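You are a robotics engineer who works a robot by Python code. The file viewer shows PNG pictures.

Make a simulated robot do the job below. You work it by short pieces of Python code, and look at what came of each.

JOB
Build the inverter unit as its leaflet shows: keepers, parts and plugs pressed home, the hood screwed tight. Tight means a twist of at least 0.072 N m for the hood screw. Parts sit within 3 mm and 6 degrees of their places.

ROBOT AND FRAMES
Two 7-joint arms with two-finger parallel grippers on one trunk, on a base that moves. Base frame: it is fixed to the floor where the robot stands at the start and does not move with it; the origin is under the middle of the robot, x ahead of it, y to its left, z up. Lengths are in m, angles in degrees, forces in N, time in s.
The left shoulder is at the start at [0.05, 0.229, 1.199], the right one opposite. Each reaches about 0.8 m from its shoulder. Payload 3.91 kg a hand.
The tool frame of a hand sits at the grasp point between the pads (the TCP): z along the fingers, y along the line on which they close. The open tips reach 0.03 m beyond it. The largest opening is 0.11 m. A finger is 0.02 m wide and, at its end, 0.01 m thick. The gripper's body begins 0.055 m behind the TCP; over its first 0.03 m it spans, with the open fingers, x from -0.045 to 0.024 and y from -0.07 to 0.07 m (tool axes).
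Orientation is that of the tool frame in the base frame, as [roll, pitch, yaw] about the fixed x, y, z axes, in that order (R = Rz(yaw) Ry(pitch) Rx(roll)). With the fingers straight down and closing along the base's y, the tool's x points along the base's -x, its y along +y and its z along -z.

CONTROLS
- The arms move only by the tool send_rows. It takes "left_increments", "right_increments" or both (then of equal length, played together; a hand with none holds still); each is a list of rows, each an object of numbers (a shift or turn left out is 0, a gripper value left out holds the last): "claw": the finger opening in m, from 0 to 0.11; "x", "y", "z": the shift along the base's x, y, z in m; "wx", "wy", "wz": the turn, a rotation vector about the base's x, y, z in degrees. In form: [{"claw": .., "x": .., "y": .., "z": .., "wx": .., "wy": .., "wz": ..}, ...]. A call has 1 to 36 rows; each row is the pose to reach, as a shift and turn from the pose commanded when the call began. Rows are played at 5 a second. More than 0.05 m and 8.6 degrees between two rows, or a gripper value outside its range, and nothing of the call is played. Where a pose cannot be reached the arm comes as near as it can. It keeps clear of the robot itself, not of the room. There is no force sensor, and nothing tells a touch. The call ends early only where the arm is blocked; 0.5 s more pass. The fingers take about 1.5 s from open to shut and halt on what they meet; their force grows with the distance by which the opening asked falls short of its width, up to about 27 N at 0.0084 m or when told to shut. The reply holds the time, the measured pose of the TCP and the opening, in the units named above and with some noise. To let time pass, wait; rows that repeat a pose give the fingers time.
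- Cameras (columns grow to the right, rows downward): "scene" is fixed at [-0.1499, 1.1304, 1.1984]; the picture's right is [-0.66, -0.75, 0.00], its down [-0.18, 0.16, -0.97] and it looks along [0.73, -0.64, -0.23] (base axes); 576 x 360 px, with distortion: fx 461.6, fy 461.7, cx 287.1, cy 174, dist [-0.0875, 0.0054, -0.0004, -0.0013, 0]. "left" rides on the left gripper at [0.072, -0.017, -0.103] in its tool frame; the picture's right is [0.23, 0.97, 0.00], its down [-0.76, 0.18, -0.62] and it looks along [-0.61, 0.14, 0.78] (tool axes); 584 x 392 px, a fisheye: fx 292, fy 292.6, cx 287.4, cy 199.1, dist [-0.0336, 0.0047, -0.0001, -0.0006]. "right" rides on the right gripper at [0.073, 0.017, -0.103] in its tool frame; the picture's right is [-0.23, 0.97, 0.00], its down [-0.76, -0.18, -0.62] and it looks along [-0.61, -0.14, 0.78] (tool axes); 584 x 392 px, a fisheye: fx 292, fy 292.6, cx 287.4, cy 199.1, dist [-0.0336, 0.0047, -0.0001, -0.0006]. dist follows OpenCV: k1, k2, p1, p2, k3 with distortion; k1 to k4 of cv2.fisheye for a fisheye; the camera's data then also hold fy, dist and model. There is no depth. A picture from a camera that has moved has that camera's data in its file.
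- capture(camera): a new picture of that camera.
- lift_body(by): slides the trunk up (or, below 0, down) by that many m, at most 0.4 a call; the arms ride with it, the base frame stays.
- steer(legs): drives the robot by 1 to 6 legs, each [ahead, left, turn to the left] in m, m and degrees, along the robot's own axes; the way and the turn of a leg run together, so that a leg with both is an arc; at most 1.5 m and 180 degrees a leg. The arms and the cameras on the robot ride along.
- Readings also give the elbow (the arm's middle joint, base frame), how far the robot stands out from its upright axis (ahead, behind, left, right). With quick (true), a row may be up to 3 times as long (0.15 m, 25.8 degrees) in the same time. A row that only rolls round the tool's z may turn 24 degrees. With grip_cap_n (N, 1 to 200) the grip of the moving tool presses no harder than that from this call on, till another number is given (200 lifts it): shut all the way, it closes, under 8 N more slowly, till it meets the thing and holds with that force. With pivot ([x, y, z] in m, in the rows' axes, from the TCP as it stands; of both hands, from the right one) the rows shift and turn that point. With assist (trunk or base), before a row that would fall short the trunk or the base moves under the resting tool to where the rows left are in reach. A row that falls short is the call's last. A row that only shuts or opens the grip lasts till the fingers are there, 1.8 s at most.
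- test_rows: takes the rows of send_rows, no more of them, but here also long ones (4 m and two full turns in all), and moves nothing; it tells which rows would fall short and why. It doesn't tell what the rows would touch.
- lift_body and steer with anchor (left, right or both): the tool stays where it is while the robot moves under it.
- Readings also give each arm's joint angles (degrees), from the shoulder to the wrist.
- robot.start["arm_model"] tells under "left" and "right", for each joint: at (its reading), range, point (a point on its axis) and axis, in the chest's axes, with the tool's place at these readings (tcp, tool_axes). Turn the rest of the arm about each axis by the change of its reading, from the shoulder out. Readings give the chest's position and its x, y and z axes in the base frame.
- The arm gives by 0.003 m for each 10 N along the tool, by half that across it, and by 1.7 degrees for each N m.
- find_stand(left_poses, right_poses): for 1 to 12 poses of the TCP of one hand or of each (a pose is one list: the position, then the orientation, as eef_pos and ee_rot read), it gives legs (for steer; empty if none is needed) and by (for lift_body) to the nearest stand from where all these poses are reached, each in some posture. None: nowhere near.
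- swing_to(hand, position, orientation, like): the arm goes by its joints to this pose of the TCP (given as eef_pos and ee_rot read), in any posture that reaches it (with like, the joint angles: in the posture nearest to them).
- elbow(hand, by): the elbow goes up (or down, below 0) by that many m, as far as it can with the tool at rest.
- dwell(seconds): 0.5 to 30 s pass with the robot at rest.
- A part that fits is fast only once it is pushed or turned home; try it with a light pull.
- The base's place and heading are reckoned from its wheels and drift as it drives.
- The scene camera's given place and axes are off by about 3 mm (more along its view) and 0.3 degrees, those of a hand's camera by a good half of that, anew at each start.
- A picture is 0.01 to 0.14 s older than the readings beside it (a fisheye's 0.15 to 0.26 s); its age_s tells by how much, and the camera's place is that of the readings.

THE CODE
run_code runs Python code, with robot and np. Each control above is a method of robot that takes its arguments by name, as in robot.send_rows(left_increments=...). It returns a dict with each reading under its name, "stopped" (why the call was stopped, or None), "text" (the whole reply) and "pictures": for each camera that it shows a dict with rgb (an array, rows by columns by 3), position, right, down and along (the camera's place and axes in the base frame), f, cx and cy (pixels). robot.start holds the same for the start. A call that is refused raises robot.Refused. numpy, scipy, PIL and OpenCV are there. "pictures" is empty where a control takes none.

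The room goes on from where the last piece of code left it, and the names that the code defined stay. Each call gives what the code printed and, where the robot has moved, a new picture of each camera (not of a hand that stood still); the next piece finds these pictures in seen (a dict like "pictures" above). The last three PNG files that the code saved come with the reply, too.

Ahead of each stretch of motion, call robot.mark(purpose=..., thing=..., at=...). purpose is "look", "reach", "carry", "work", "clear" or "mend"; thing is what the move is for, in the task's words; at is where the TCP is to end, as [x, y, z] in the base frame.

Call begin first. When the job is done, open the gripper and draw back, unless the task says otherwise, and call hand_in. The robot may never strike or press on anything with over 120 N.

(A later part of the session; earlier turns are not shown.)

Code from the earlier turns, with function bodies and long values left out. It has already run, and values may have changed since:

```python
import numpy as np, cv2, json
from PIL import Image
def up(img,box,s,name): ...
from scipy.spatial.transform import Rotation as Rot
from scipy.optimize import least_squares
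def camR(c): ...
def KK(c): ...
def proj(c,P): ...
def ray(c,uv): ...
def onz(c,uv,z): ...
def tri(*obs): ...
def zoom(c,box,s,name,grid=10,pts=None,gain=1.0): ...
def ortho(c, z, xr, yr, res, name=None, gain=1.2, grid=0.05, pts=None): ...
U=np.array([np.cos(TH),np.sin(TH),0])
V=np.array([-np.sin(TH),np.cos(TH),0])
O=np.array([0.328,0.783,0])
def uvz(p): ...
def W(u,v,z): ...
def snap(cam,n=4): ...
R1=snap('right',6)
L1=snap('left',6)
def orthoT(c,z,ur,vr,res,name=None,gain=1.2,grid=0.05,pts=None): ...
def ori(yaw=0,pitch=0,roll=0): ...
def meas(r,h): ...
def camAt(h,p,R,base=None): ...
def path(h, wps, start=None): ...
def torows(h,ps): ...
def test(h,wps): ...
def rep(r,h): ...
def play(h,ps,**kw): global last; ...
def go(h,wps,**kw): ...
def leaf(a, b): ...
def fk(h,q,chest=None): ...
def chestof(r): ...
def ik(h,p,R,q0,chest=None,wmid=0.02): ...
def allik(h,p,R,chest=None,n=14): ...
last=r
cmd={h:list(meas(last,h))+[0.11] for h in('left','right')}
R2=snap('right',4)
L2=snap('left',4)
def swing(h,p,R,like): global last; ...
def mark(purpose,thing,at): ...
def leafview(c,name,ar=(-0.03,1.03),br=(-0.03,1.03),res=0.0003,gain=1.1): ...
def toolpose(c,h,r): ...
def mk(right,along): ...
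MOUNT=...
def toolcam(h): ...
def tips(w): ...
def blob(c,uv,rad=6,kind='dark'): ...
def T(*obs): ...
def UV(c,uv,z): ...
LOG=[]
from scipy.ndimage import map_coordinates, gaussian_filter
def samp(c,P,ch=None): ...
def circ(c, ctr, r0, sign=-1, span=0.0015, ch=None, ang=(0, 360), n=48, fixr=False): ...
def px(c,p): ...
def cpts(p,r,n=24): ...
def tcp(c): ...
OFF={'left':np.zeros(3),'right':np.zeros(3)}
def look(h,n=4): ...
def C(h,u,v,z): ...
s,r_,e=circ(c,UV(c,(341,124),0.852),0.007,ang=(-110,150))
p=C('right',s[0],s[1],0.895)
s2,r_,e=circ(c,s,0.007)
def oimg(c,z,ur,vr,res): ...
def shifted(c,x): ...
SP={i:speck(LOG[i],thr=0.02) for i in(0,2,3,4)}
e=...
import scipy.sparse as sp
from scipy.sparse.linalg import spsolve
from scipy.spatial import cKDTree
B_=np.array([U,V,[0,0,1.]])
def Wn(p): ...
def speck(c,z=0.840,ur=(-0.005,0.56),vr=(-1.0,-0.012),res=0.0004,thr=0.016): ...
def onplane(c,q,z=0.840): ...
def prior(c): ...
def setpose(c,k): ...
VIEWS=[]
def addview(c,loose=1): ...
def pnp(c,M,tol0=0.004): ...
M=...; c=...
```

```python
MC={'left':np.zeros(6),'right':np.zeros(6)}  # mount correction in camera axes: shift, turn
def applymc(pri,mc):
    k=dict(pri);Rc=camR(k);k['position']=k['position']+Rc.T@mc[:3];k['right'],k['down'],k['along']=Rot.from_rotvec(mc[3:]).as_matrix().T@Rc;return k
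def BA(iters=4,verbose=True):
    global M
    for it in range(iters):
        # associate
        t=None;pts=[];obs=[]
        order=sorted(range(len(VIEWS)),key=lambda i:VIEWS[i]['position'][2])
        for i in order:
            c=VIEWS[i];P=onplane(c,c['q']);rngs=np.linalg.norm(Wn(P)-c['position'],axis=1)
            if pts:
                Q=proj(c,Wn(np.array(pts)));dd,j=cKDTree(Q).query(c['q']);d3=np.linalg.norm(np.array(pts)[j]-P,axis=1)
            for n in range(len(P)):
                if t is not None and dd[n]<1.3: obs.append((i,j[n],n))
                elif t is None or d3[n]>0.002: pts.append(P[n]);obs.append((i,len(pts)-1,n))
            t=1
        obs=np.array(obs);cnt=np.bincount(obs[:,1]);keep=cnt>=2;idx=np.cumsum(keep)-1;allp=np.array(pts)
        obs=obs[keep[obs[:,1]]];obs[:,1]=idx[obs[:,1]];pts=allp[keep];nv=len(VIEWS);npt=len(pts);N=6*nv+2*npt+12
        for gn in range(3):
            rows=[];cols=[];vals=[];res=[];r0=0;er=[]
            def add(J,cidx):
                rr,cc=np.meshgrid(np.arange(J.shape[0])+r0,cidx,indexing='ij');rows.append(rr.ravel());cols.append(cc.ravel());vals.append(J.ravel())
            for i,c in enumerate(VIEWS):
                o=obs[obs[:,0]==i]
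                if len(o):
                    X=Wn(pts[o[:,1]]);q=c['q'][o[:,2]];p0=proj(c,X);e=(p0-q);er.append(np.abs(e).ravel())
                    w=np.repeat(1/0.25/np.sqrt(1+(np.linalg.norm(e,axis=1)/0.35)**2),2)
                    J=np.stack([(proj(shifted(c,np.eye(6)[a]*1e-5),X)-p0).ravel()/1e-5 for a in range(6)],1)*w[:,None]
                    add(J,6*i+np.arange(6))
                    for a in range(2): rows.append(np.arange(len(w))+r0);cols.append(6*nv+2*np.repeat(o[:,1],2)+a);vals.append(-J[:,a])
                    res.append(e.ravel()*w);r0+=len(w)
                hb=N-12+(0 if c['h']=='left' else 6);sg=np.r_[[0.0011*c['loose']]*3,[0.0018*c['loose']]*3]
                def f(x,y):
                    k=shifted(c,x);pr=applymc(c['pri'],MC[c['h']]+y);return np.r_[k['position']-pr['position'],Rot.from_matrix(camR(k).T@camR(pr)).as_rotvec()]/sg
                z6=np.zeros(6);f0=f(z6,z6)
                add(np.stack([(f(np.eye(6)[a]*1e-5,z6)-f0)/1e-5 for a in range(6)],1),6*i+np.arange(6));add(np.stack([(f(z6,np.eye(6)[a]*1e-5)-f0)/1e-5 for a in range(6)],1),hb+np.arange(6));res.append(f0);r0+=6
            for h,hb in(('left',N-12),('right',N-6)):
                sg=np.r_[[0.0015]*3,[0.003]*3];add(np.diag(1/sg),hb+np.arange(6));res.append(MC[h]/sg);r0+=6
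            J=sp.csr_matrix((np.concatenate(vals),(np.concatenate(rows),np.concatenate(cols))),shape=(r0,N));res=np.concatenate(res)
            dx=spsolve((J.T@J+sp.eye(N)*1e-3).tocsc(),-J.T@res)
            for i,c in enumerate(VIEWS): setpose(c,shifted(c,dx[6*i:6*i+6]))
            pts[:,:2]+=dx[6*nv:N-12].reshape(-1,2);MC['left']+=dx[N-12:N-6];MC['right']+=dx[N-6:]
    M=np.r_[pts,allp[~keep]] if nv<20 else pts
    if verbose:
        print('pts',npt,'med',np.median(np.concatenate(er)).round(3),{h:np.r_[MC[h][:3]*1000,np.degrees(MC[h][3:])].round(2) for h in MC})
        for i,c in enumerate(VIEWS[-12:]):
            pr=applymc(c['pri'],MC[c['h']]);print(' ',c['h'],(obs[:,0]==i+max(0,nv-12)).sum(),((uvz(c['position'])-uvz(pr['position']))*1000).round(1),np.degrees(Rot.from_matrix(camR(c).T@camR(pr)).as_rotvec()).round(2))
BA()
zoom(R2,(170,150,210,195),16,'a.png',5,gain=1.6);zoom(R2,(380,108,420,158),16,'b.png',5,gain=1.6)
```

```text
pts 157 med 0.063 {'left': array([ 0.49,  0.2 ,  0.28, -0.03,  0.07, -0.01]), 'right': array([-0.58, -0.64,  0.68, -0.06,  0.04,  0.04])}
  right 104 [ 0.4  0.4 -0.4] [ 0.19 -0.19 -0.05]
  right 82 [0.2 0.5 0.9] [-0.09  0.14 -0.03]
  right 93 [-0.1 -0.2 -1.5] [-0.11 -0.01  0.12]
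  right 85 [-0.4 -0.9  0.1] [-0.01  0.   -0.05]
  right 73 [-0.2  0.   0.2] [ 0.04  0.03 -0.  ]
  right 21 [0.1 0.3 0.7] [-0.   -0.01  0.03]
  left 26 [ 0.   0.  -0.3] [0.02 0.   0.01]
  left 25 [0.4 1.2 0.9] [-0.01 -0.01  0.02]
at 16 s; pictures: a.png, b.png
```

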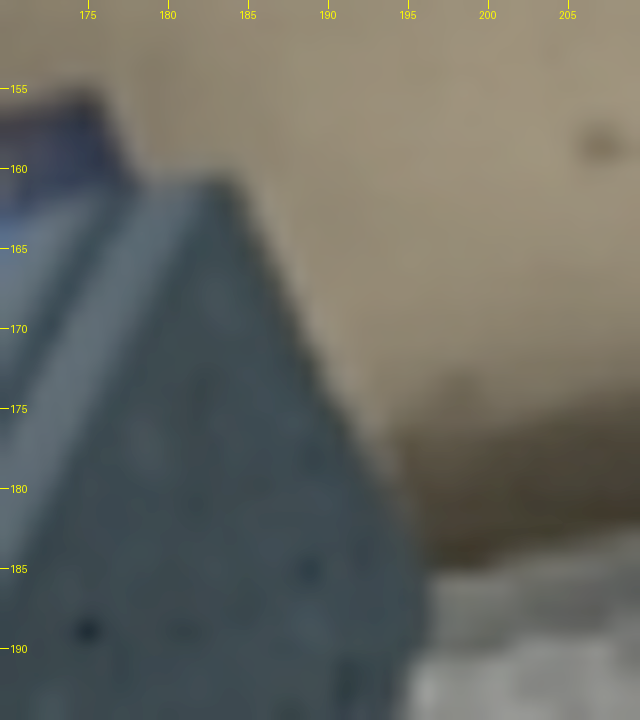

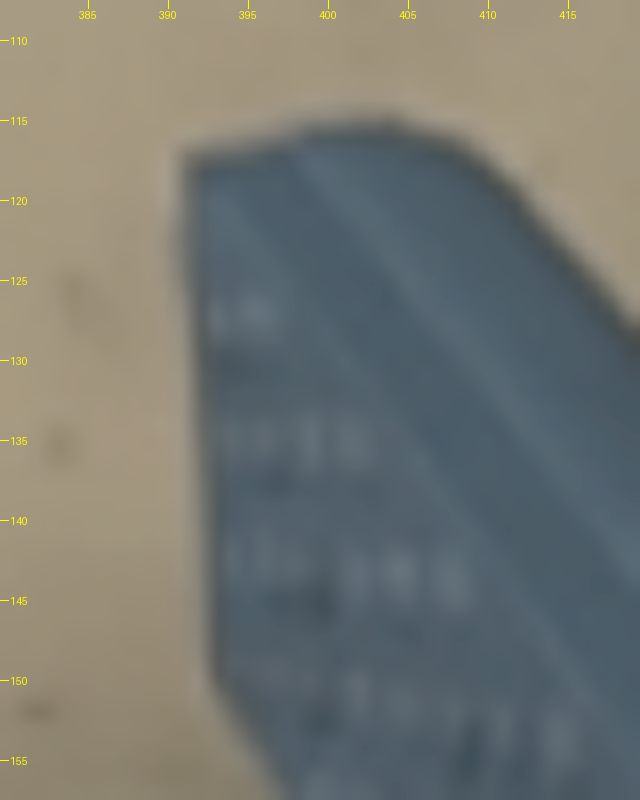

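```python
NOM={h:(MOUNT[h][0].copy(),MOUNT[h][1].copy()) for h in MOUNT}
def fitfing(h,obs):
    Rm=Rot.from_rotvec(MC[h][3:]).as_matrix().T@NOM[h][1]
    def f(x):
        c=toolcam(h);c['position']=x[:3];c['right'],c['down'],c['along']=Rm
        return np.concatenate([proj(c,[sx*x[3],sy*(w+x[4])/2,0.03])[0]-np.array(p) for w,sx,sy,p in obs])
    r=least_squares(f,np.r_[NOM[h][0],0.01,0.002],x_scale=1e-3);print(h,(r.x*1000).round(2),r.fun.round(1),'BA says',((NOM[h][0]+NOM[h][1].T@MC[h][:3])*1000).round(2));return r.x[:3]
FOBS={'right':[(0.1099,1,-1,(183.8,160.2)),(0.1099,-1,-1,(196.5,187.5)),(0.1099,1,1,(390.7,116.9)),(0.1099,-1,1,(392.7,149.8)),(0.0399,1,-1,(243.2,145.2)),(0.0399,-1,-1,(253.3,174.0)),(0.0399,1,1,(323.4,128.4)),(0.0295,1,-1,(252.6,143.3)),(0.0295,-1,-1,(262,172.3)),(0.0295,1,1,(313.2,130.3))]}
CAMT={'right':fitfing('right',FOBS['right']),'left':NOM['left'][0]}
def tcp(c):
    h=c['h'];Rm=Rot.from_rotvec(MC[h][3:]).as_matrix().T@NOM[h][1];R=Rot.from_matrix(camR(c).T@Rm);return c['position']-R.apply(CAMT[h]),R
def show(c):
    p,R=tcp(c);tip=p+R.apply([0,0,0.03]);ct=c['cmd'][0]+c['cmd'][1].apply([0,0,0.03]);c['off']=tip-ct
    print('   tip',uvz(tip),'tip-cmd mm',(B_@c['off']*1000).round(1),'deg',(B_@np.degrees((R*c['cmd'][1].inv()).as_rotvec())).round(2))
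def look(h,n=5,add=True):
    c=snap(h,n);c.pop('rs');c['cmd']=list(cmd[h]);c['h']=h;c['r']={k:v for k,v in last.items() if k!='pictures'};LOG.append(c)
    addview(c);c['pri2']=applymc(c['pri'],MC[h]);setpose(c,c['pri2'])
    try: print('  view',len(LOG)-1,h,pnp(c,M),end='')
    except Exception as e: print('pnp failed',e)
    if not add: VIEWS.pop()
    show(c);return c
for i in(0,2,3,4): show(LOG[i])
c=LOG[4];s2,r_,e=circ(c,(0.2005,-0.4995,0.851),0.007,span=0.001);print(s2,r_,e)
s1,r_,e=circ(LOG[3],(0.2005,-0.4995,0.851),0.007,span=0.001,ang=(-10,230),fixr=True);print(s1,r_,e)
s1,r_,e=circ(LOG[0],(0.203,-0.5995,0.851),0.007,span=0.001);print(s1,r_,e,T((LOG[0],px(LOG[0],s1)),(R1,px(R1,circ(R1,s1,0.007)[0]))))
for n,a,b,d in[('BR',(522,100.5),(493,140.3),(460.7,152)),('FR',(523.5,9.5),(505,17.7),(462,12.5))]:
    print(n,T((LOG[0],a),(LOG[3],blob(LOG[3],b,4,'bright')),(LOG[4],blob(LOG[4],d,4,'bright'))))
zoom(c,(250,100,480,200),6,'a.png',10,gain=1.3,pts=proj(c,cpts(s2,0.007)))
```

```text
right [  72.43   17.09 -101.59    9.38    1.84] [-0.2  0.   0.  -0.5  0.   0.2 -0.3 -1.  -0.3  0.1  0.1  0.8  0.1 -0.
 -0.  -0.2  0.5  0.6  0.   0. ] BA says [  72.7    16.35 -102.07]
   tip [ 0.2035 -0.5997  0.9212] tip-cmd mm [1.3 0.5 1.2] deg [ 0.12 -0.23  0.06]
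   tip [ 0.2039 -0.6013  0.8447] tip-cmd mm [ 2.1 -0.4  1.2] deg [-0.14  0.33  0.05]
   tip [ 0.1993 -0.5328  0.8711] tip-cmd mm [ 0.7 -1.9  0.1] deg [-0.31  0.26  0.09]
   tip [ 0.2006 -0.4993  0.8655] tip-cmd mm [1.7 0.1 1.5] deg [-0.23  0.22  0.06]
[ 0.19927529 -0.50155912  0.851     ] 0.007106582022038628 0.2553853453654746
[ 0.19946353 -0.50126874  0.851     ] 0.007 0.12398116034581701
[ 0.20326392 -0.59975322  0.851     ] 0.006968090973648108 0.17792560101977473 (array([ 0.2029, -0.5996,  0.8518]), array([ 0. , -0.1, -0.1,  0.2]))
BR (array([ 0.217 , -0.4018,  0.8679]), array([-0.8, -0.3,  0.6, -0. , -0. ,  0.3]))
FR (array([ 0.1384, -0.4022,  0.8674]), array([-0.4, -0.2,  0.4,  0.1, -0.1,  0. ]))
at 16 s; pictures: a.png
```

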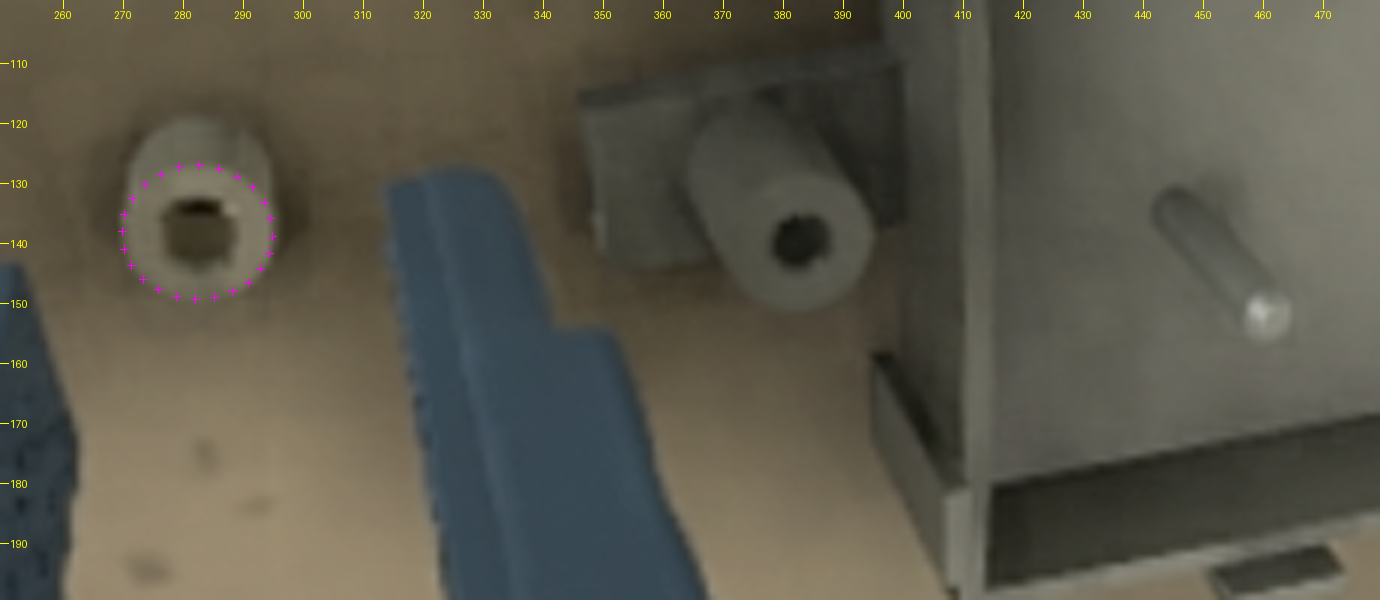

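```python
def TP(h,u,v,z,R=None,ref=(0,0,0.03)):
    R=R or cmd[h][1];return W(u,v,z)-R.apply(ref)-OFF[h]
OFF['right']=LOG[4]['off']
p=TP('right',0.1992,-0.5015,0.8445);mark('reach','spacer',p)
go('right',[(p,None,None,0.008)])
c=look('right');s2,r_,e=circ(c,(0.1992,-0.5015,0.8515),0.007,span=0.001);print(s2,r_,e)
if e<0.5 and np.linalg.norm(s2[:2]-uvz(tcp(c)[0])[:2])<0.003:
    go('right',[(None,None,0.0)]);c2=look('right');print(circ(c2,s2,0.007,span=0.001))
    zoom(c2,(250,120,330,200),12,'b.png',10,gain=1.5)
zoom(c,(250,120,330,200),12,'a.png',10,gain=1.5,pts=proj(c,cpts(s2,0.007)))
```

```text
right t 16.9 uvz [ 0.1972 -0.5015  0.8755] err mm [-0.3  0.1  2.5] rot err [-0.1  0.1  0.1] grip 0.0295 stop None q [94.4, 26.9, -105.0, 106.5, -89.8, 76.6, -101.1]
  view 5 right (76, 0.1, array([0.14, 0.08, 0.15]))   tip [ 0.1984 -0.502   0.8464] tip-cmd mm [ 0.9 -0.3  3.4] deg [-0.14  0.16  0.03]
[ 0.199203   -0.50138438  0.8515    ] 0.007062163092479773 0.21339720489069466
right t 17.7 uvz [ 0.1971 -0.5015  0.8755] err mm [-0.4  0.1  2.5] rot err [-0.1  0.1  0. ] grip 0.0122 stop None q [94.4, 26.9, -105.0, 106.5, -89.8, 76.6, -101.1]
  view 6 right (68, 0.07, array([0.14, 0.08, 0.16]))   tip [ 0.1979 -0.5025  0.8449] tip-cmd mm [ 0.4 -0.8  1.9] deg [-0.17  0.11  0.02]
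(array([ 0.19983178, -0.50117691,  0.8515    ]), np.float64(0.00593665627078648), 0.4862593812419654)
at 18 s; pictures: scene, right, b.png, a.png
```

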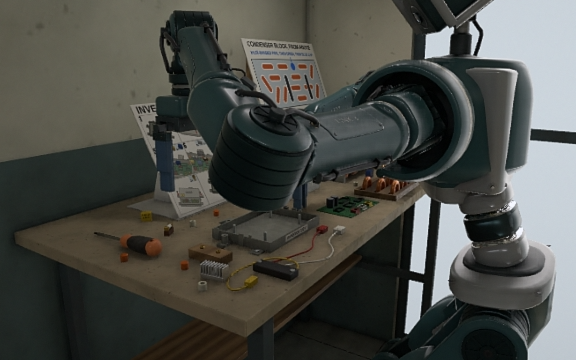

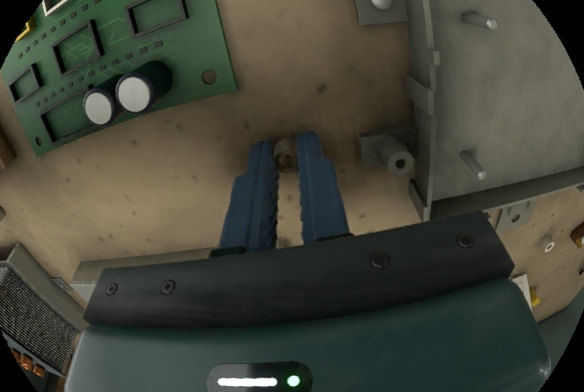

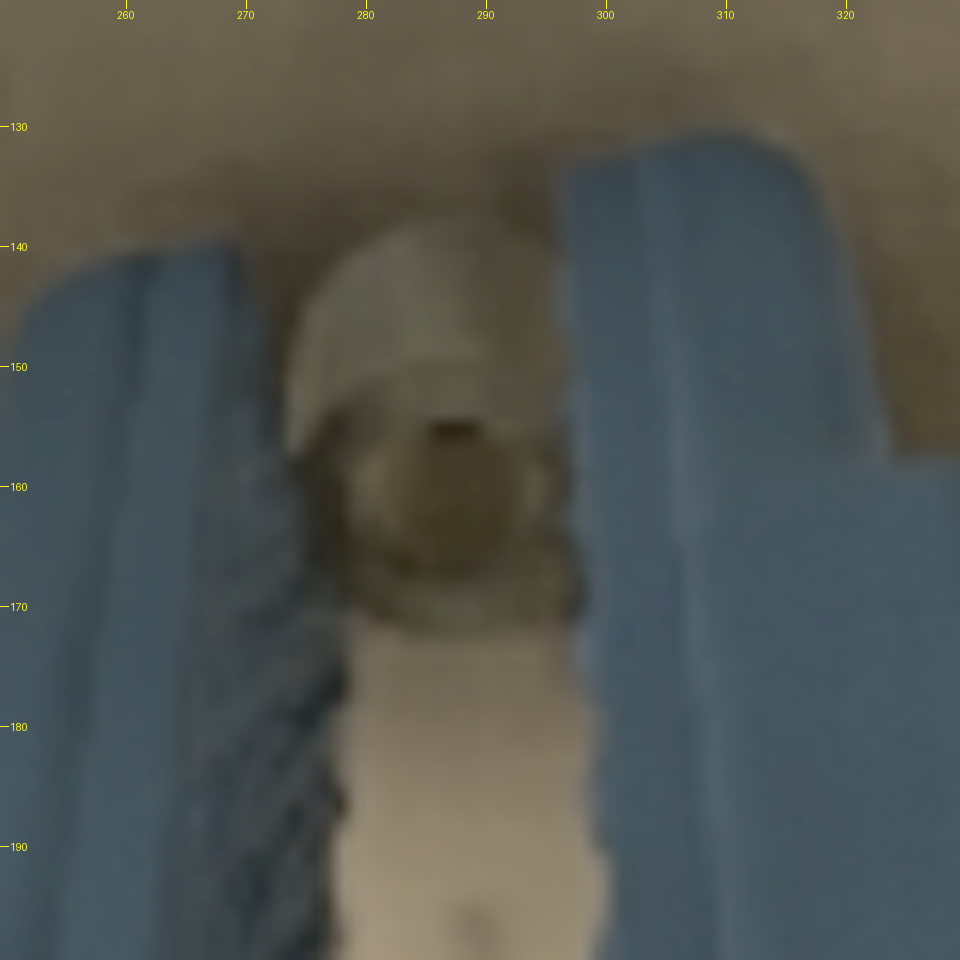

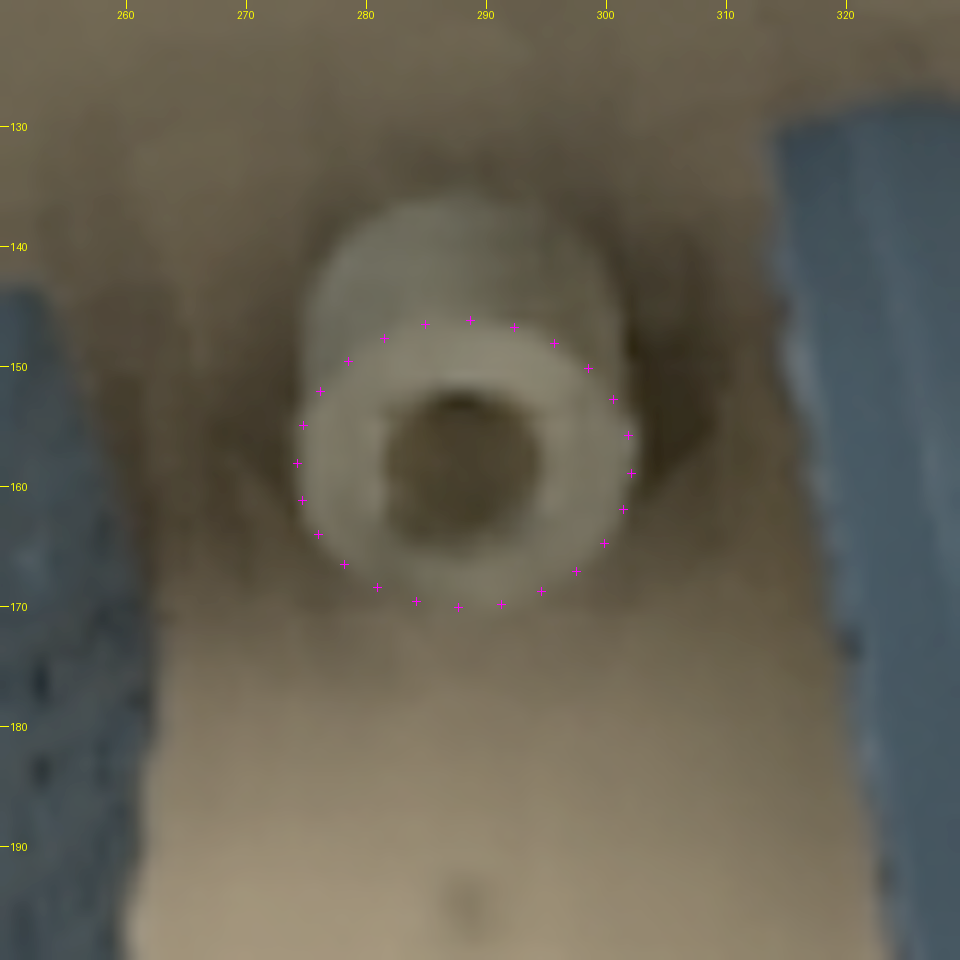

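```python
def flow(h,wps,speed=0.035,acc=0.012,deg=7.5,rad=0.02,start=None,tail=True,endslow=None):
    # wps: (pos,rot,claw); corners rounded, speed eased in and out
    p,R,g=start or cmd[h];keys=[(np.array(p),R,g)]
    for w in wps:
        p=p if w[0] is None else np.array(w[0],float);R=R if w[1] is None else w[1];g=g if w[2] is None else w[2];keys.append((p,R,g))
    L=[max(np.linalg.norm(b[0]-a[0]),(b[1]*a[1].inv()).magnitude()*57.3/deg*speed,1e-5) for a,b in zip(keys,keys[1:])];S=np.r_[0,np.cumsum(L)]
    def at(s):
        i=int(np.clip(np.searchsorted(S,s,side='right')-1,0,len(L)-1));f=np.clip((s-S[i])/L[i],0,1);a,b=keys[i],keys[i+1]
        return a[0]+(b[0]-a[0])*f,Rot.from_rotvec((b[1]*a[1].inv()).as_rotvec()*f)*a[1],a[2]+(b[2]-a[2])*f
    def sm(s):
        p,R,g=at(s)
        for i in range(1,len(L)):
            r=min(rad,L[i-1]/2,L[i]/2)
            if abs(s-S[i])<r:
                t=(s-S[i]+r)/(2*r);p=(1-t)**2*at(S[i]-r)[0]+2*t*(1-t)*keys[i][0]+t*t*at(S[i]+r)[0]
        return p,R,g
    n=1;ea=endslow or acc*0.6
    while True:
        k=np.arange(n);v=np.minimum(np.minimum(acc*(k+1),ea*(n-k-0.75)),speed)
        if v.sum()>=S[-1]: break
        n+=1
    out=[sm(s) for s in np.cumsum(v)/v.sum()*S[-1]];out[-1]=keys[-1]
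    # keep claw steps at 3 mm or more
    g=keys[0][2];res=[]
    for p,R,gg in out:
        if abs(gg-g)>=0.004 and (abs(gg-keys[-1][2])>=0.004 or gg==keys[-1][2]): g=gg
        res.append((p,R,g))
    res[-1]=keys[-1]
    return res+([keys[-1]] if tail else [])
def fl(h,wps,cap=None,**kw): return play(h,flow(h,wps,**kw),**({'grip_cap_n':cap} if cap else {}))
def intool(c,p): P,R=tcp(c);return R.inv().apply(W(*p)-P)
def held(c,ref): P,R=tcp(c);return uvz(P+R.apply(ref))
c2=LOG[6];print(UV(c2,(287.3,160.7),0.8515),UV(LOG[5],(288,158),0.8515))
ref=intool(c2,(0.1992,-0.5020,0.840));print(ref)
POST={'BR':np.array([0.217,-0.4018]),'FR':np.array([0.1375,-0.402]),'FL':np.array([0.137,-0.266]),'BL':np.array([0.2167,-0.2658])}
OFF['right']=W(0.001,-0.0003,0.0015)-W(0,0,0)
p=TP('right',*POST['BR'],0.8745,ref=ref);mark('carry','spacer',p-[0,0,0.028])
p0=cmd['right'][0];up_=np.array([0,0,1.])
fl('right',[(p0+up_*0.045,None,None),(p+up_*0.012,None,None),(p,None,None)])
c=look('right');print(held(c,ref))
zoom(c,(240,100,340,190),11,'a.png',10,gain=1.5,pts=proj(c,[W(*POST['BR'],z) for z in(0.844,0.868)]))
```

```text
[ 0.199  -0.5024  0.8515] [ 0.1989 -0.5014  0.8515]
[-0.00131267  0.00048927  0.03488708]
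right t 19.9 uvz [ 0.2157 -0.4001  0.9076] err mm [ 1.   1.9 -0.3] rot err [ 0.1 -0.2  0.1] grip 0.0122 stop None q [96.0, 9.0, -100.6, 90.6, -84.4, 80.3, -99.5]
  view 7 right (80, 0.1, array([0.24, 0.12, 0.17]))   tip [ 0.2167 -0.4013  0.8793] tip-cmd mm [2.  0.7 1.4] deg [ 0.03 -0.23  0.  ]
[ 0.218  -0.4008  0.8744]
at 20 s; pictures: scene, right, a.png
```

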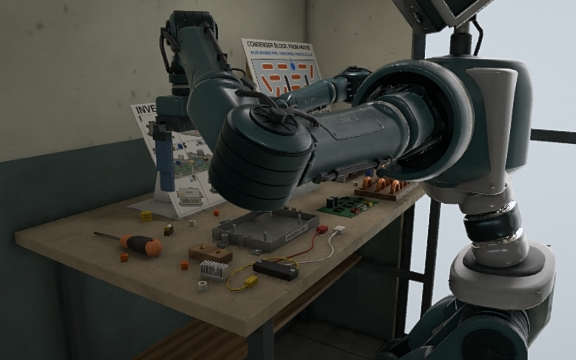

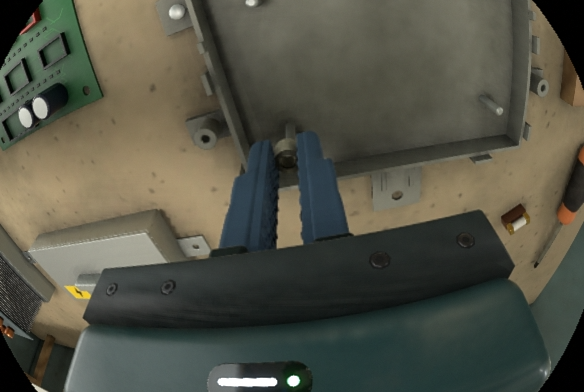

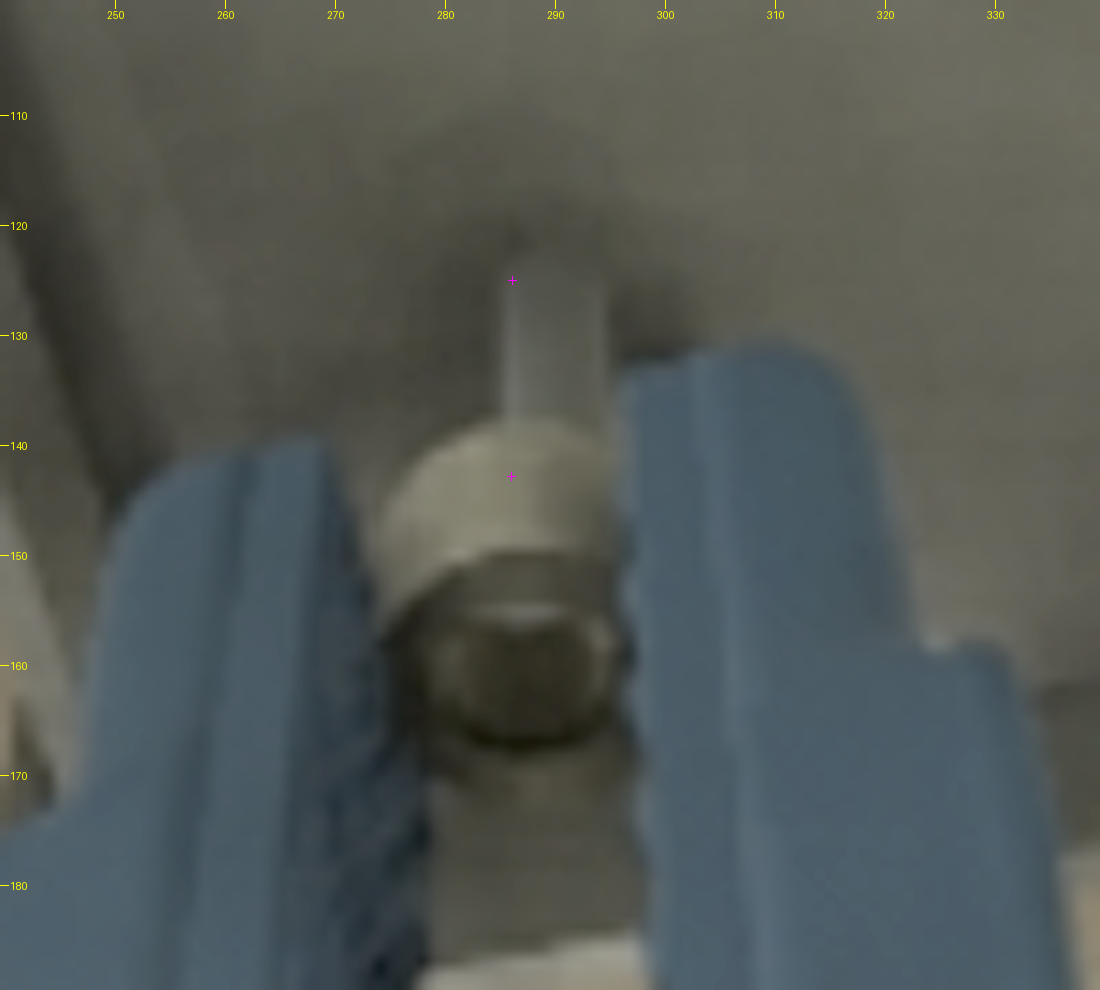

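```python
BA(2,False);show(LOG[7])
def strip(c,p,zr=(0.838,0.876),w=0.008,res=0.0001):
    d=uvz(c['position'])[:2]-p;d=d/np.linalg.norm(d);n=np.array([-d[1],d[0]])
    s=np.arange(-w,w+1e-9,res);z=np.arange(zr[1],zr[0],-res);S,Z=np.meshgrid(s,z)
    P=Wn(np.c_[p[0]+S.ravel()*n[0],p[1]+S.ravel()*n[1],Z.ravel()]);uv=proj(c,P).astype(np.float32).reshape(*S.shape,2)
    return cv2.remap(c['rgb'],uv[...,0],uv[...,1],cv2.INTER_CUBIC),n,s,z
def strips(views,p,name,zr=(0.838,0.876),w=0.008,zt_=(0.844,0.868),r=0.0025,sc=1.6):
    ims=[]
    for c in views:
        a,n,s,z=strip(c,np.array(p[:2]),zr,w);a=a.astype(float);lo,hi=np.percentile(a,[1,99.5]);a=((a-lo)/(hi-lo+1e-6)*255).clip(0,255).astype(np.uint8)
        a=cv2.resize(a,None,fx=sc,fy=sc,interpolation=cv2.INTER_CUBIC)
        for x in(-r,0,r):
            j=int(round((x+w)/0.0001*sc));a[::12,j]=(255,0,255);a[1::12,j]=(255,0,255)
        for zz in zt_:
            i=int((zr[1]-zz)/0.0001*sc);a[i,::6]=(255,255,0)
        cv2.putText(a,'%.2f %.2f'%tuple(n),(4,14),0,0.5,(0,255,255));ims.append(a)
    Image.fromarray(np.hstack(ims)).save(name)
strips([LOG[i] for i in(0,3,4,6,7)],POST['BR'],'a.png');strips([LOG[i] for i in(0,3,4,6,7)],POST['FR'],'b.png')
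```

```text
tip [ 0.2156 -0.401   0.8796] tip-cmd mm [0.9 0.9 1.7] deg [ 0.04 -0.2   0.03]
at 20 s; pictures: a.png, b.png
```

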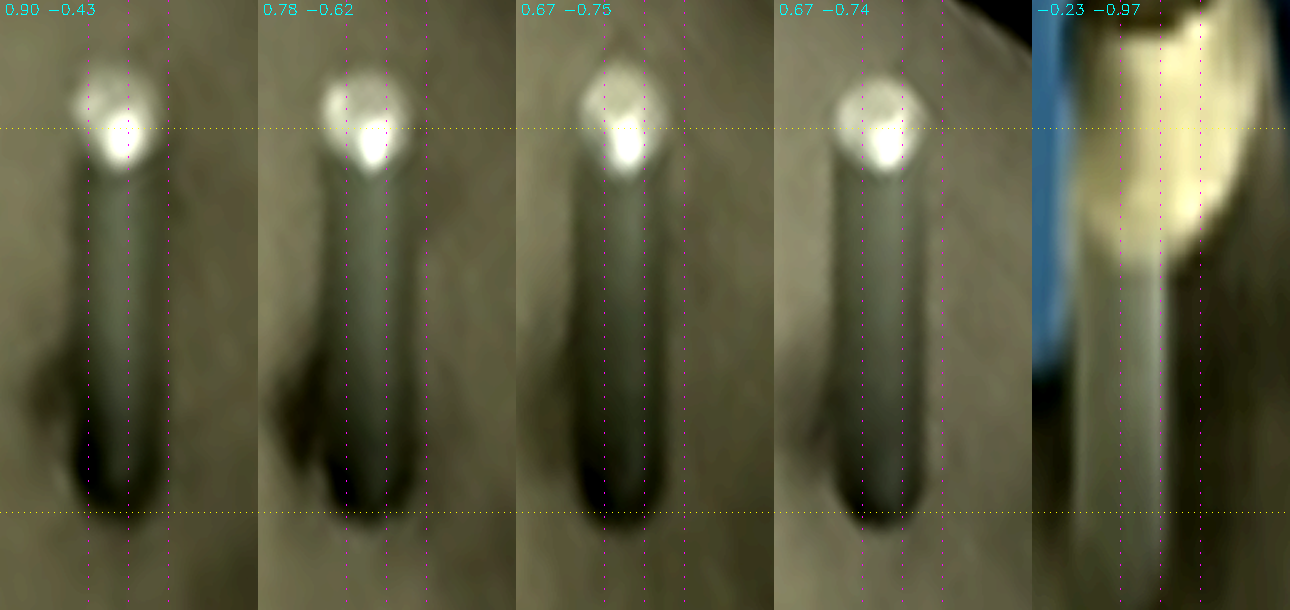

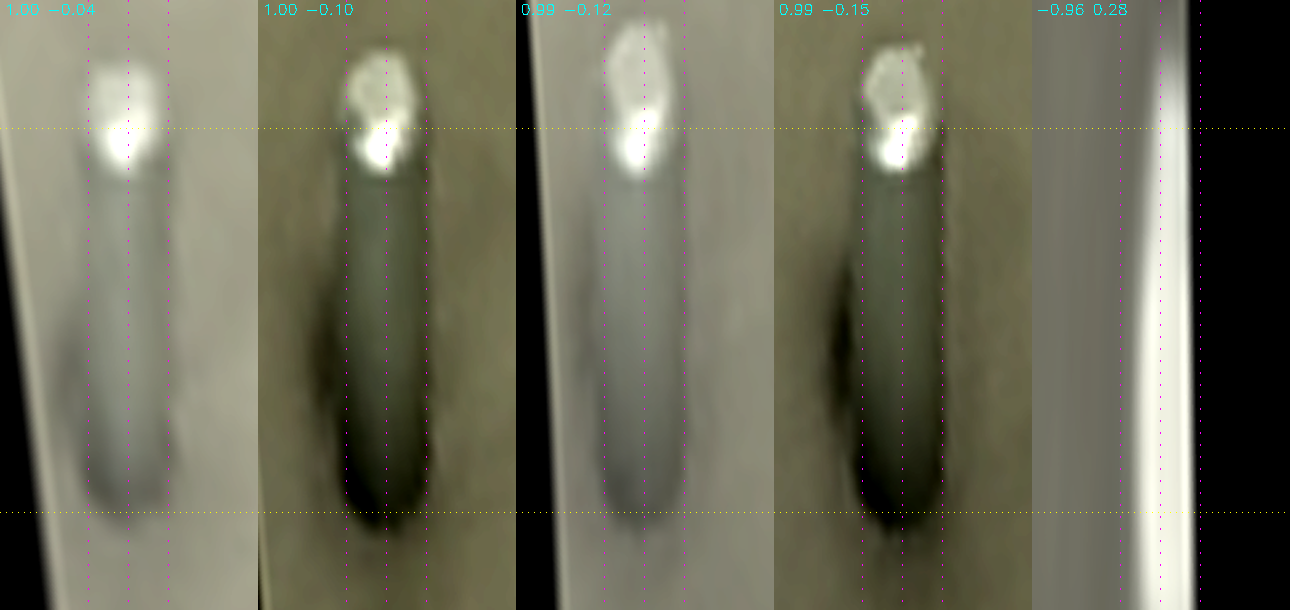

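```python
POST['BR']=np.array([0.2175,-0.3995]);POST['FR']=np.array([0.1375,-0.3995])
s=UV(LOG[6],(287.3,160.7),0.8515);ref=intool(LOG[6],(s[0]+0.0002,s[1],0.840));print(ref,held(LOG[7],ref))
def nudge(h,c,ref,tgt,step=0.004,R=None,tail=1,**kw):
    d=W(*tgt)-W(*held(c,ref));print('nudge mm',(B_@d*1000).round(2));p=cmd[h][0]+d
    Rn=R or cmd[h][1];p=p+cmd[h][1].apply(ref)-Rn.apply(ref)
    ps=path(h,[(p,Rn,None,step)]);return play(h,ps+[ps[-1]]*tail,**kw)
nudge('right',LOG[7],ref,(*POST['BR'],0.870))
c=look('right');print(held(c,ref))
zoom(c,(240,100,340,190),11,'a.png',10,gain=1.5,pts=proj(c,[W(*POST['BR'],z) for z in(0.844,0.868)]))
```

```text
[-0.00147679  0.00023523  0.03510154] [ 0.2171 -0.4008  0.8745]
nudge mm [ 0.4  1.3 -4.5]
right t 20.6 uvz [ 0.2161 -0.4005  0.904 ] err mm [1.  0.2 0.6] rot err [ 0.1 -0.2  0.1] grip 0.0122 stop None q [95.5, 8.9, -100.9, 90.2, -84.7, 79.9, -99.7]
  view 8 right (101, 0.1, array([0.15, 0.1 , 0.11]))   tip [ 0.2155 -0.4011  0.8759] tip-cmd mm [ 0.4 -0.4  2.5] deg [ 0.02 -0.14 -0.01]
[ 0.217  -0.4008  0.8708]
at 21 s; pictures: scene, right, a.png
```

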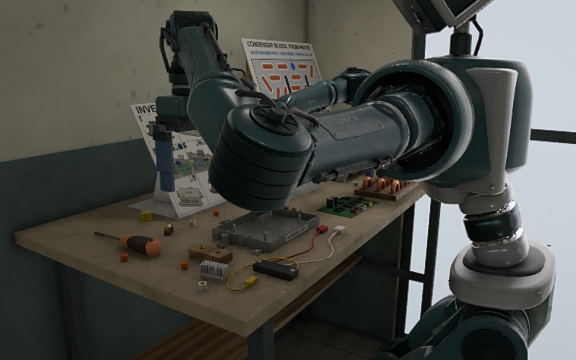

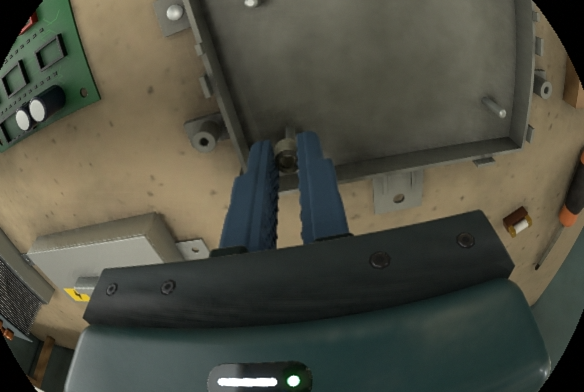

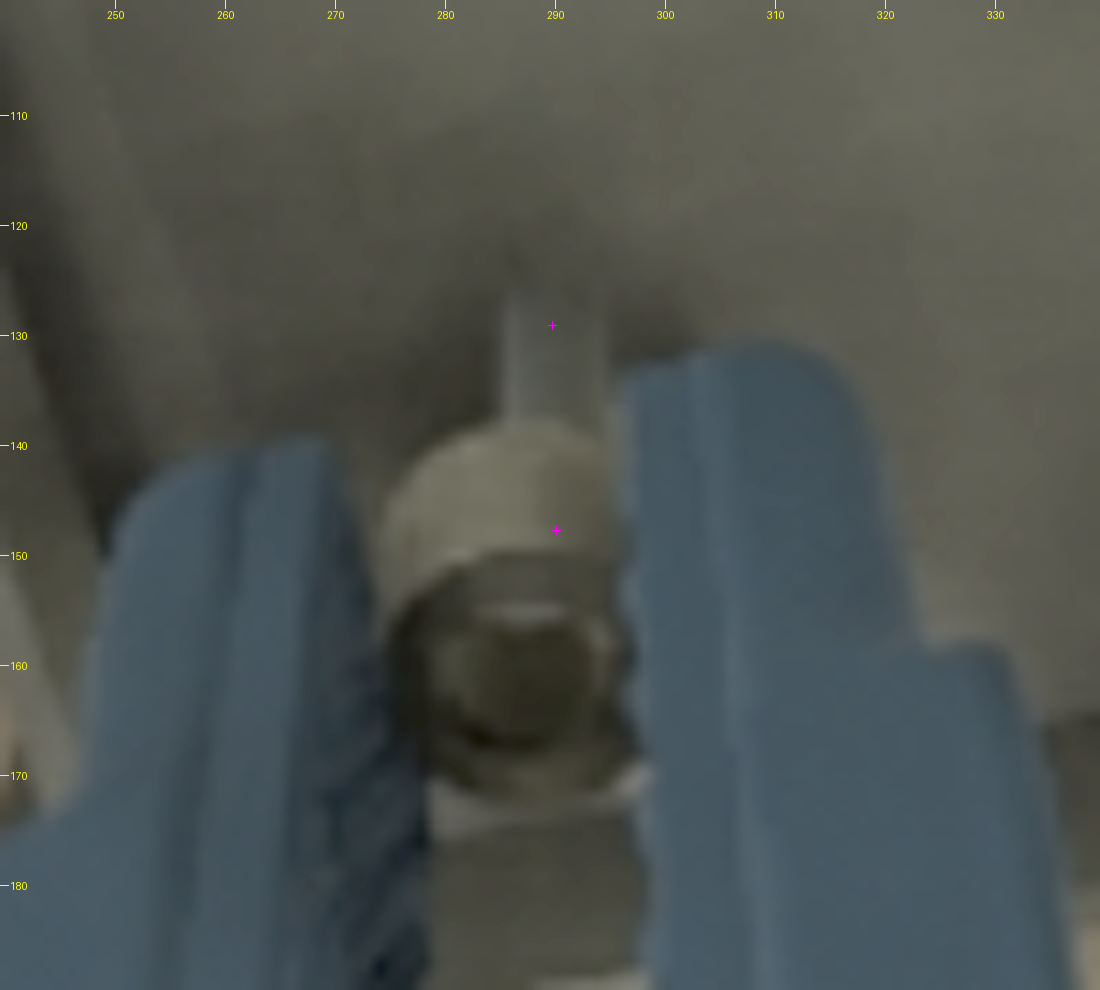

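```python
def dv(u=0,v=0,z=0): return u*U+v*V+np.array([0,0,z])
p0=cmd['right'][0]+dv(0.0004,0.0015,-0.001)
go('right',[(p0,None,None),(p0+dv(z=-0.009),None,None,0.003),(None,None,None)])
c=look('right');print(held(c,ref))
zoom(c,(240,100,340,190),11,'a.png',10,gain=1.5,pts=proj(c,[W(*POST['BR'],z) for z in(0.844,0.868)]))
```

```text
right t 21.7 uvz [ 0.2148 -0.3989  0.8934] err mm [-0.7  0.3  0. ] rot err [ 0.1 -0.3  0. ] grip 0.0122 stop None q [94.6, 8.4, -101.6, 90.0, -85.8, 79.0, -99.2]
  view 9 right (95, 0.12, array([0.15, 0.1 , 0.12]))   tip [ 0.2157 -0.3992  0.8663] tip-cmd mm [ 0.3 -0.1  2.9] deg [ 0.07 -0.27 -0.04]
[ 0.2172 -0.399   0.8612]
at 22 s; pictures: scene, right, a.png
```

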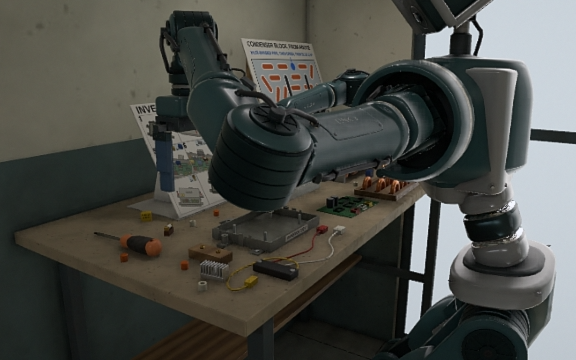

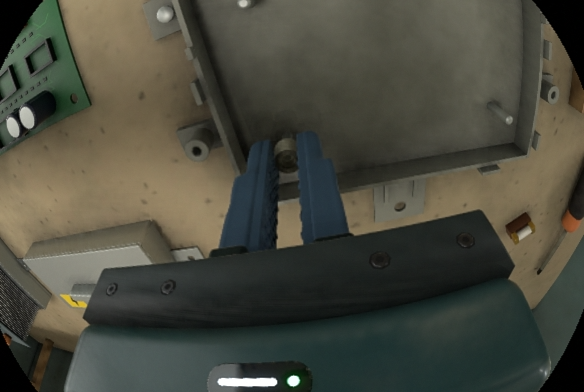

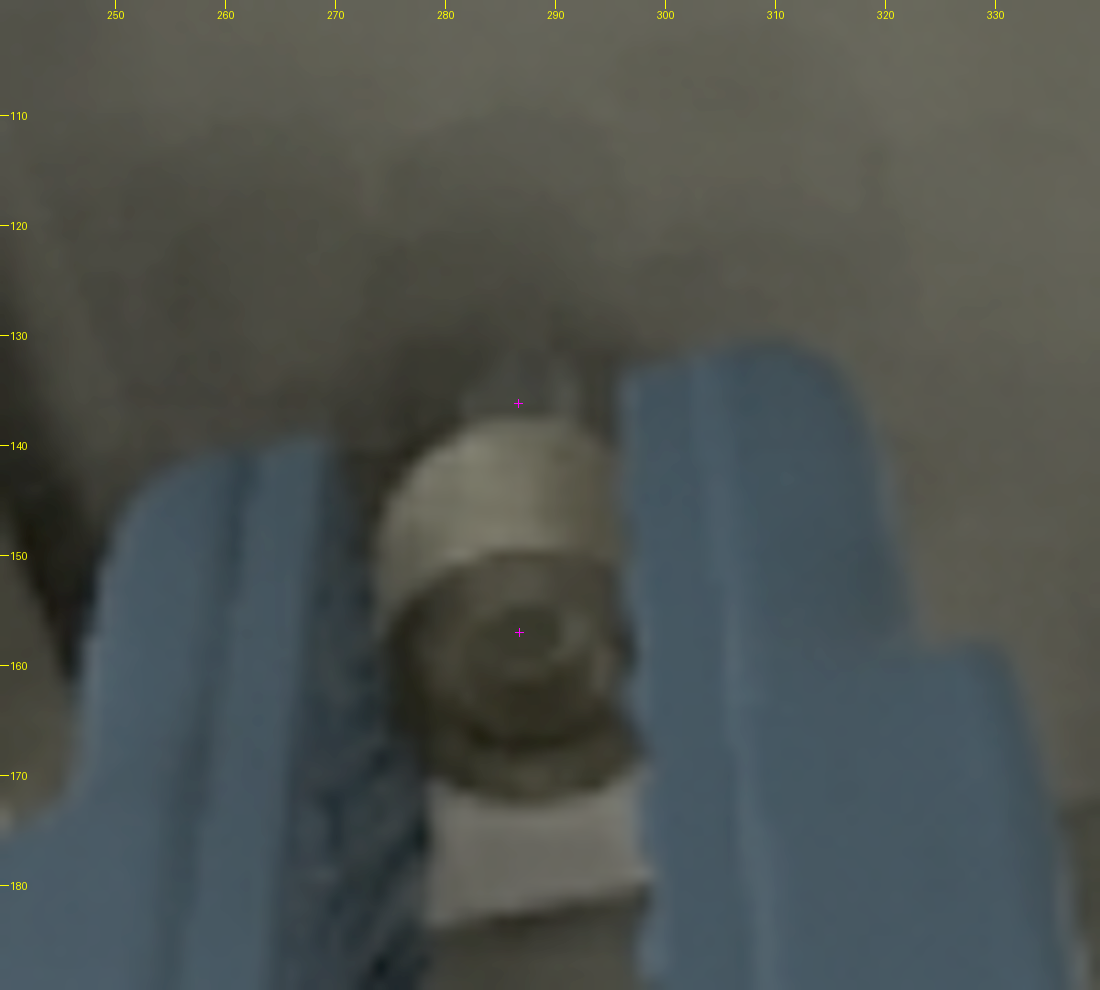

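```python
p=cmd['right'][0]+dv(z=-0.0165);mark('carry','spacer',p)
go('right',[(p,None,None,0.006),(None,None,0.024)])
pB=W(0.172,-0.80,0.97);mark('reach','spacer',TP('right',0.179,-0.80,0.845))
cond=[]
zoom(R2,(60,120,300,270),6,'a.png',10,gain=1.3);zoom(LOG[0],(0,120,160,340),5,'b.png',10,gain=1.3)
```

```text
right t 22.8 uvz [ 0.216  -0.3995  0.8758] err mm [ 0.5 -0.3 -1.1] rot err [-0.3  0.1 -0.1] grip 0.0241 stop None q [92.9, 7.9, -102.7, 89.0, -86.8, 78.1, -99.7]
at 23 s; pictures: scene, right, a.png, b.png
```

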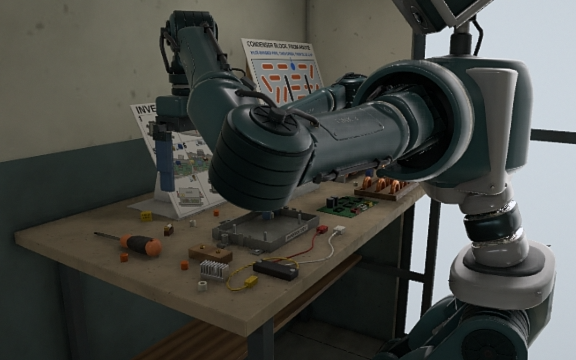

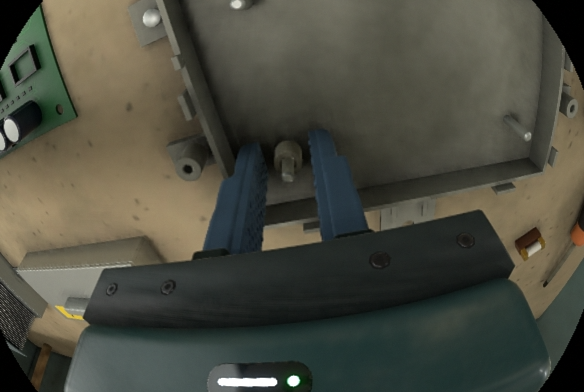

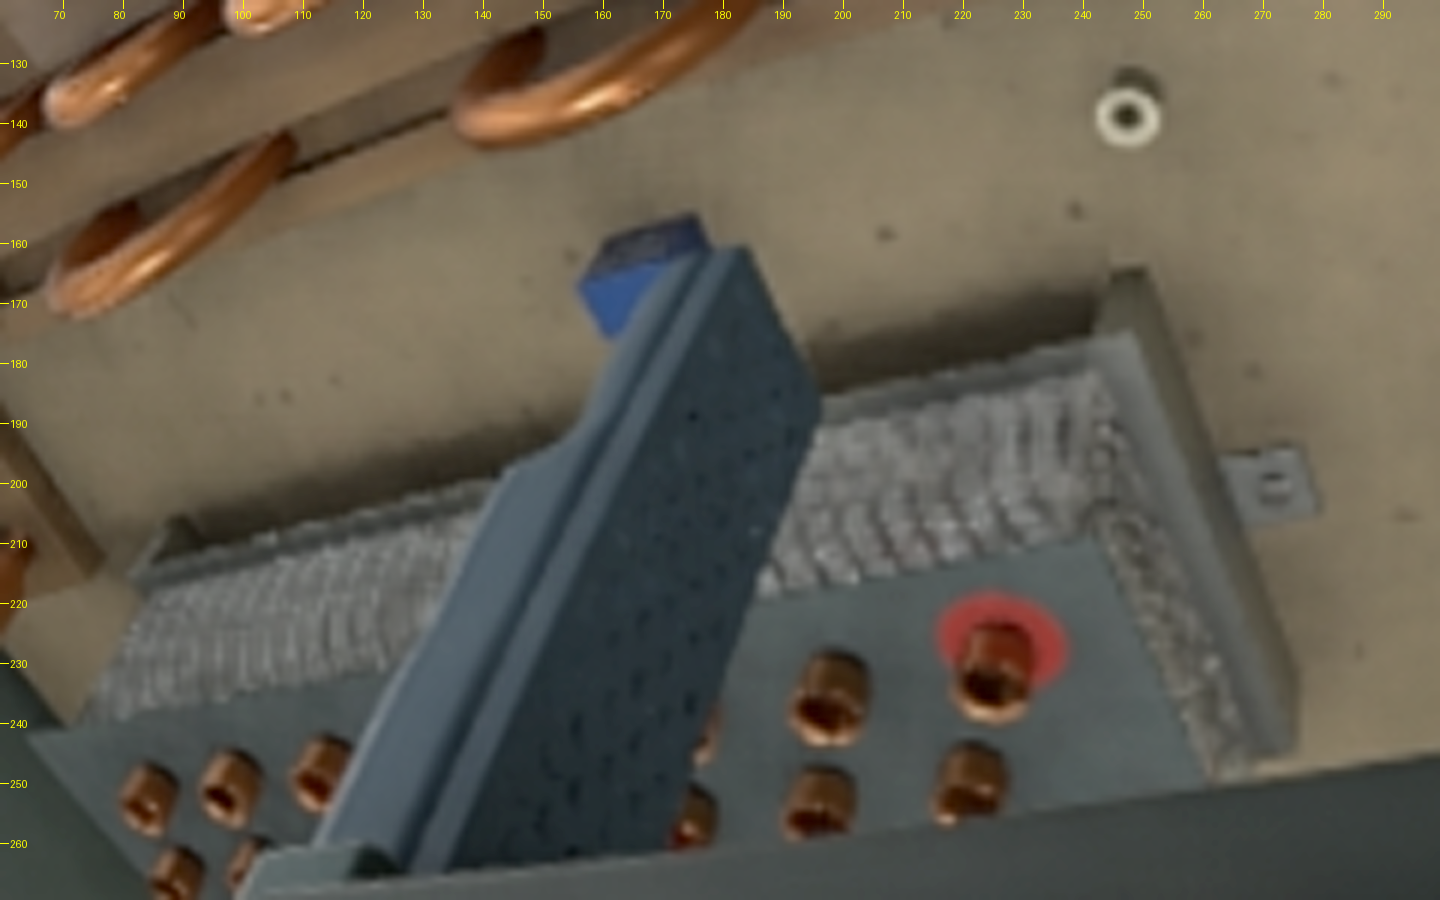

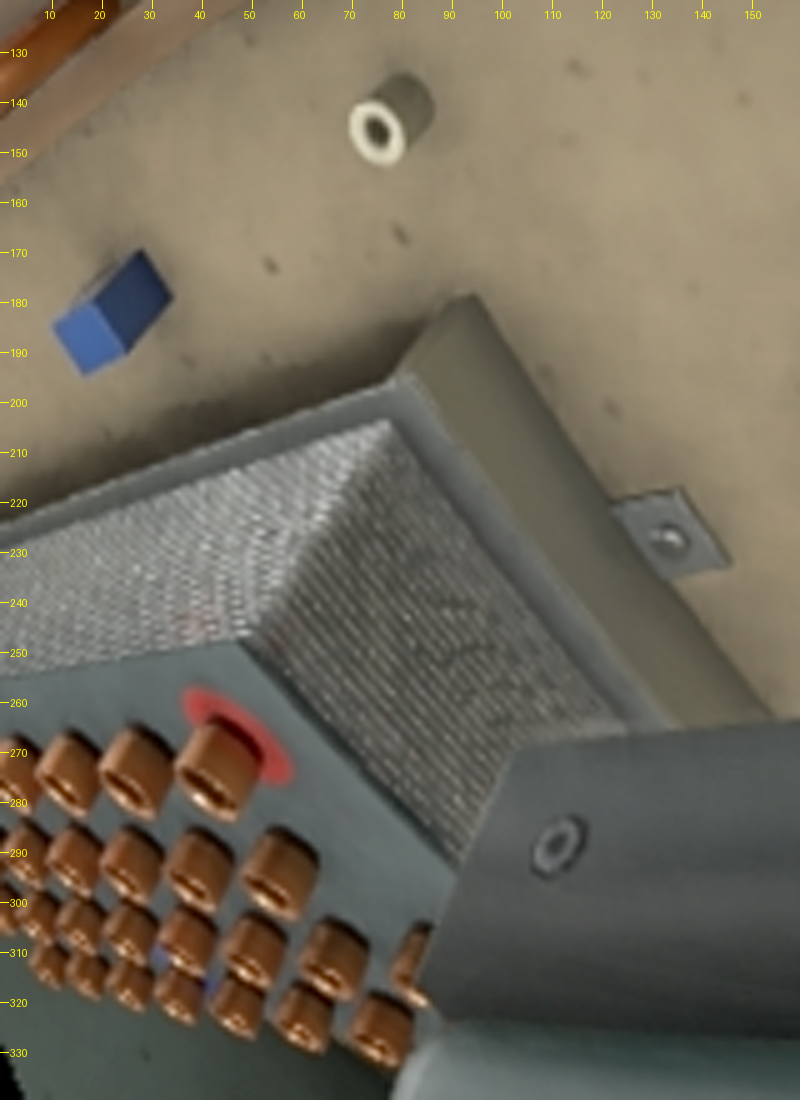

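```python
c=look('right');zoom(c,(240,120,340,200),10,'a.png',10,gain=1.5)
print('cond corner',T((R2,(242,209)),(LOG[0],(48,247.5))),'pipe top',T((R2,(225,235)),(LOG[0],(42,278))))
print('blue',T((R2,(155.8,167)),(LOG[0],(10.5,184.5))))
sB=T((R2,blob(R2,(247.4,139),3)),(LOG[0],blob(LOG[0],(75.3,146),3)));print(sB)
print('bend',T((R2,(160,137)),(R1,(195,148))))
```

```text
view 10 right (78, 0.09, array([0.12, 0.11, 0.11]))   tip [ 0.2153 -0.3993  0.8476] tip-cmd mm [-0.2 -0.1  0.7] deg [-0.3   0.04  0.02]
cond corner (array([ 0.2248, -0.8113,  0.9382]), array([ 0.,  0., -0., -0.])) pipe top (array([ 0.2473, -0.8396,  0.953 ]), array([-0.1, -0.2,  0. ,  0.2]))
blue (array([ 0.1806, -0.9429,  0.8611]), array([ 0.,  0., -0., -0.]))
(array([ 0.1791, -0.8002,  0.8512]), array([ 0. ,  0.1, -0. , -0.1]))
bend (array([ 0.1245, -0.8899,  0.899 ]), array([ 0.2, -0.5, -0.2,  0.7]))
at 23 s; pictures: a.png
```

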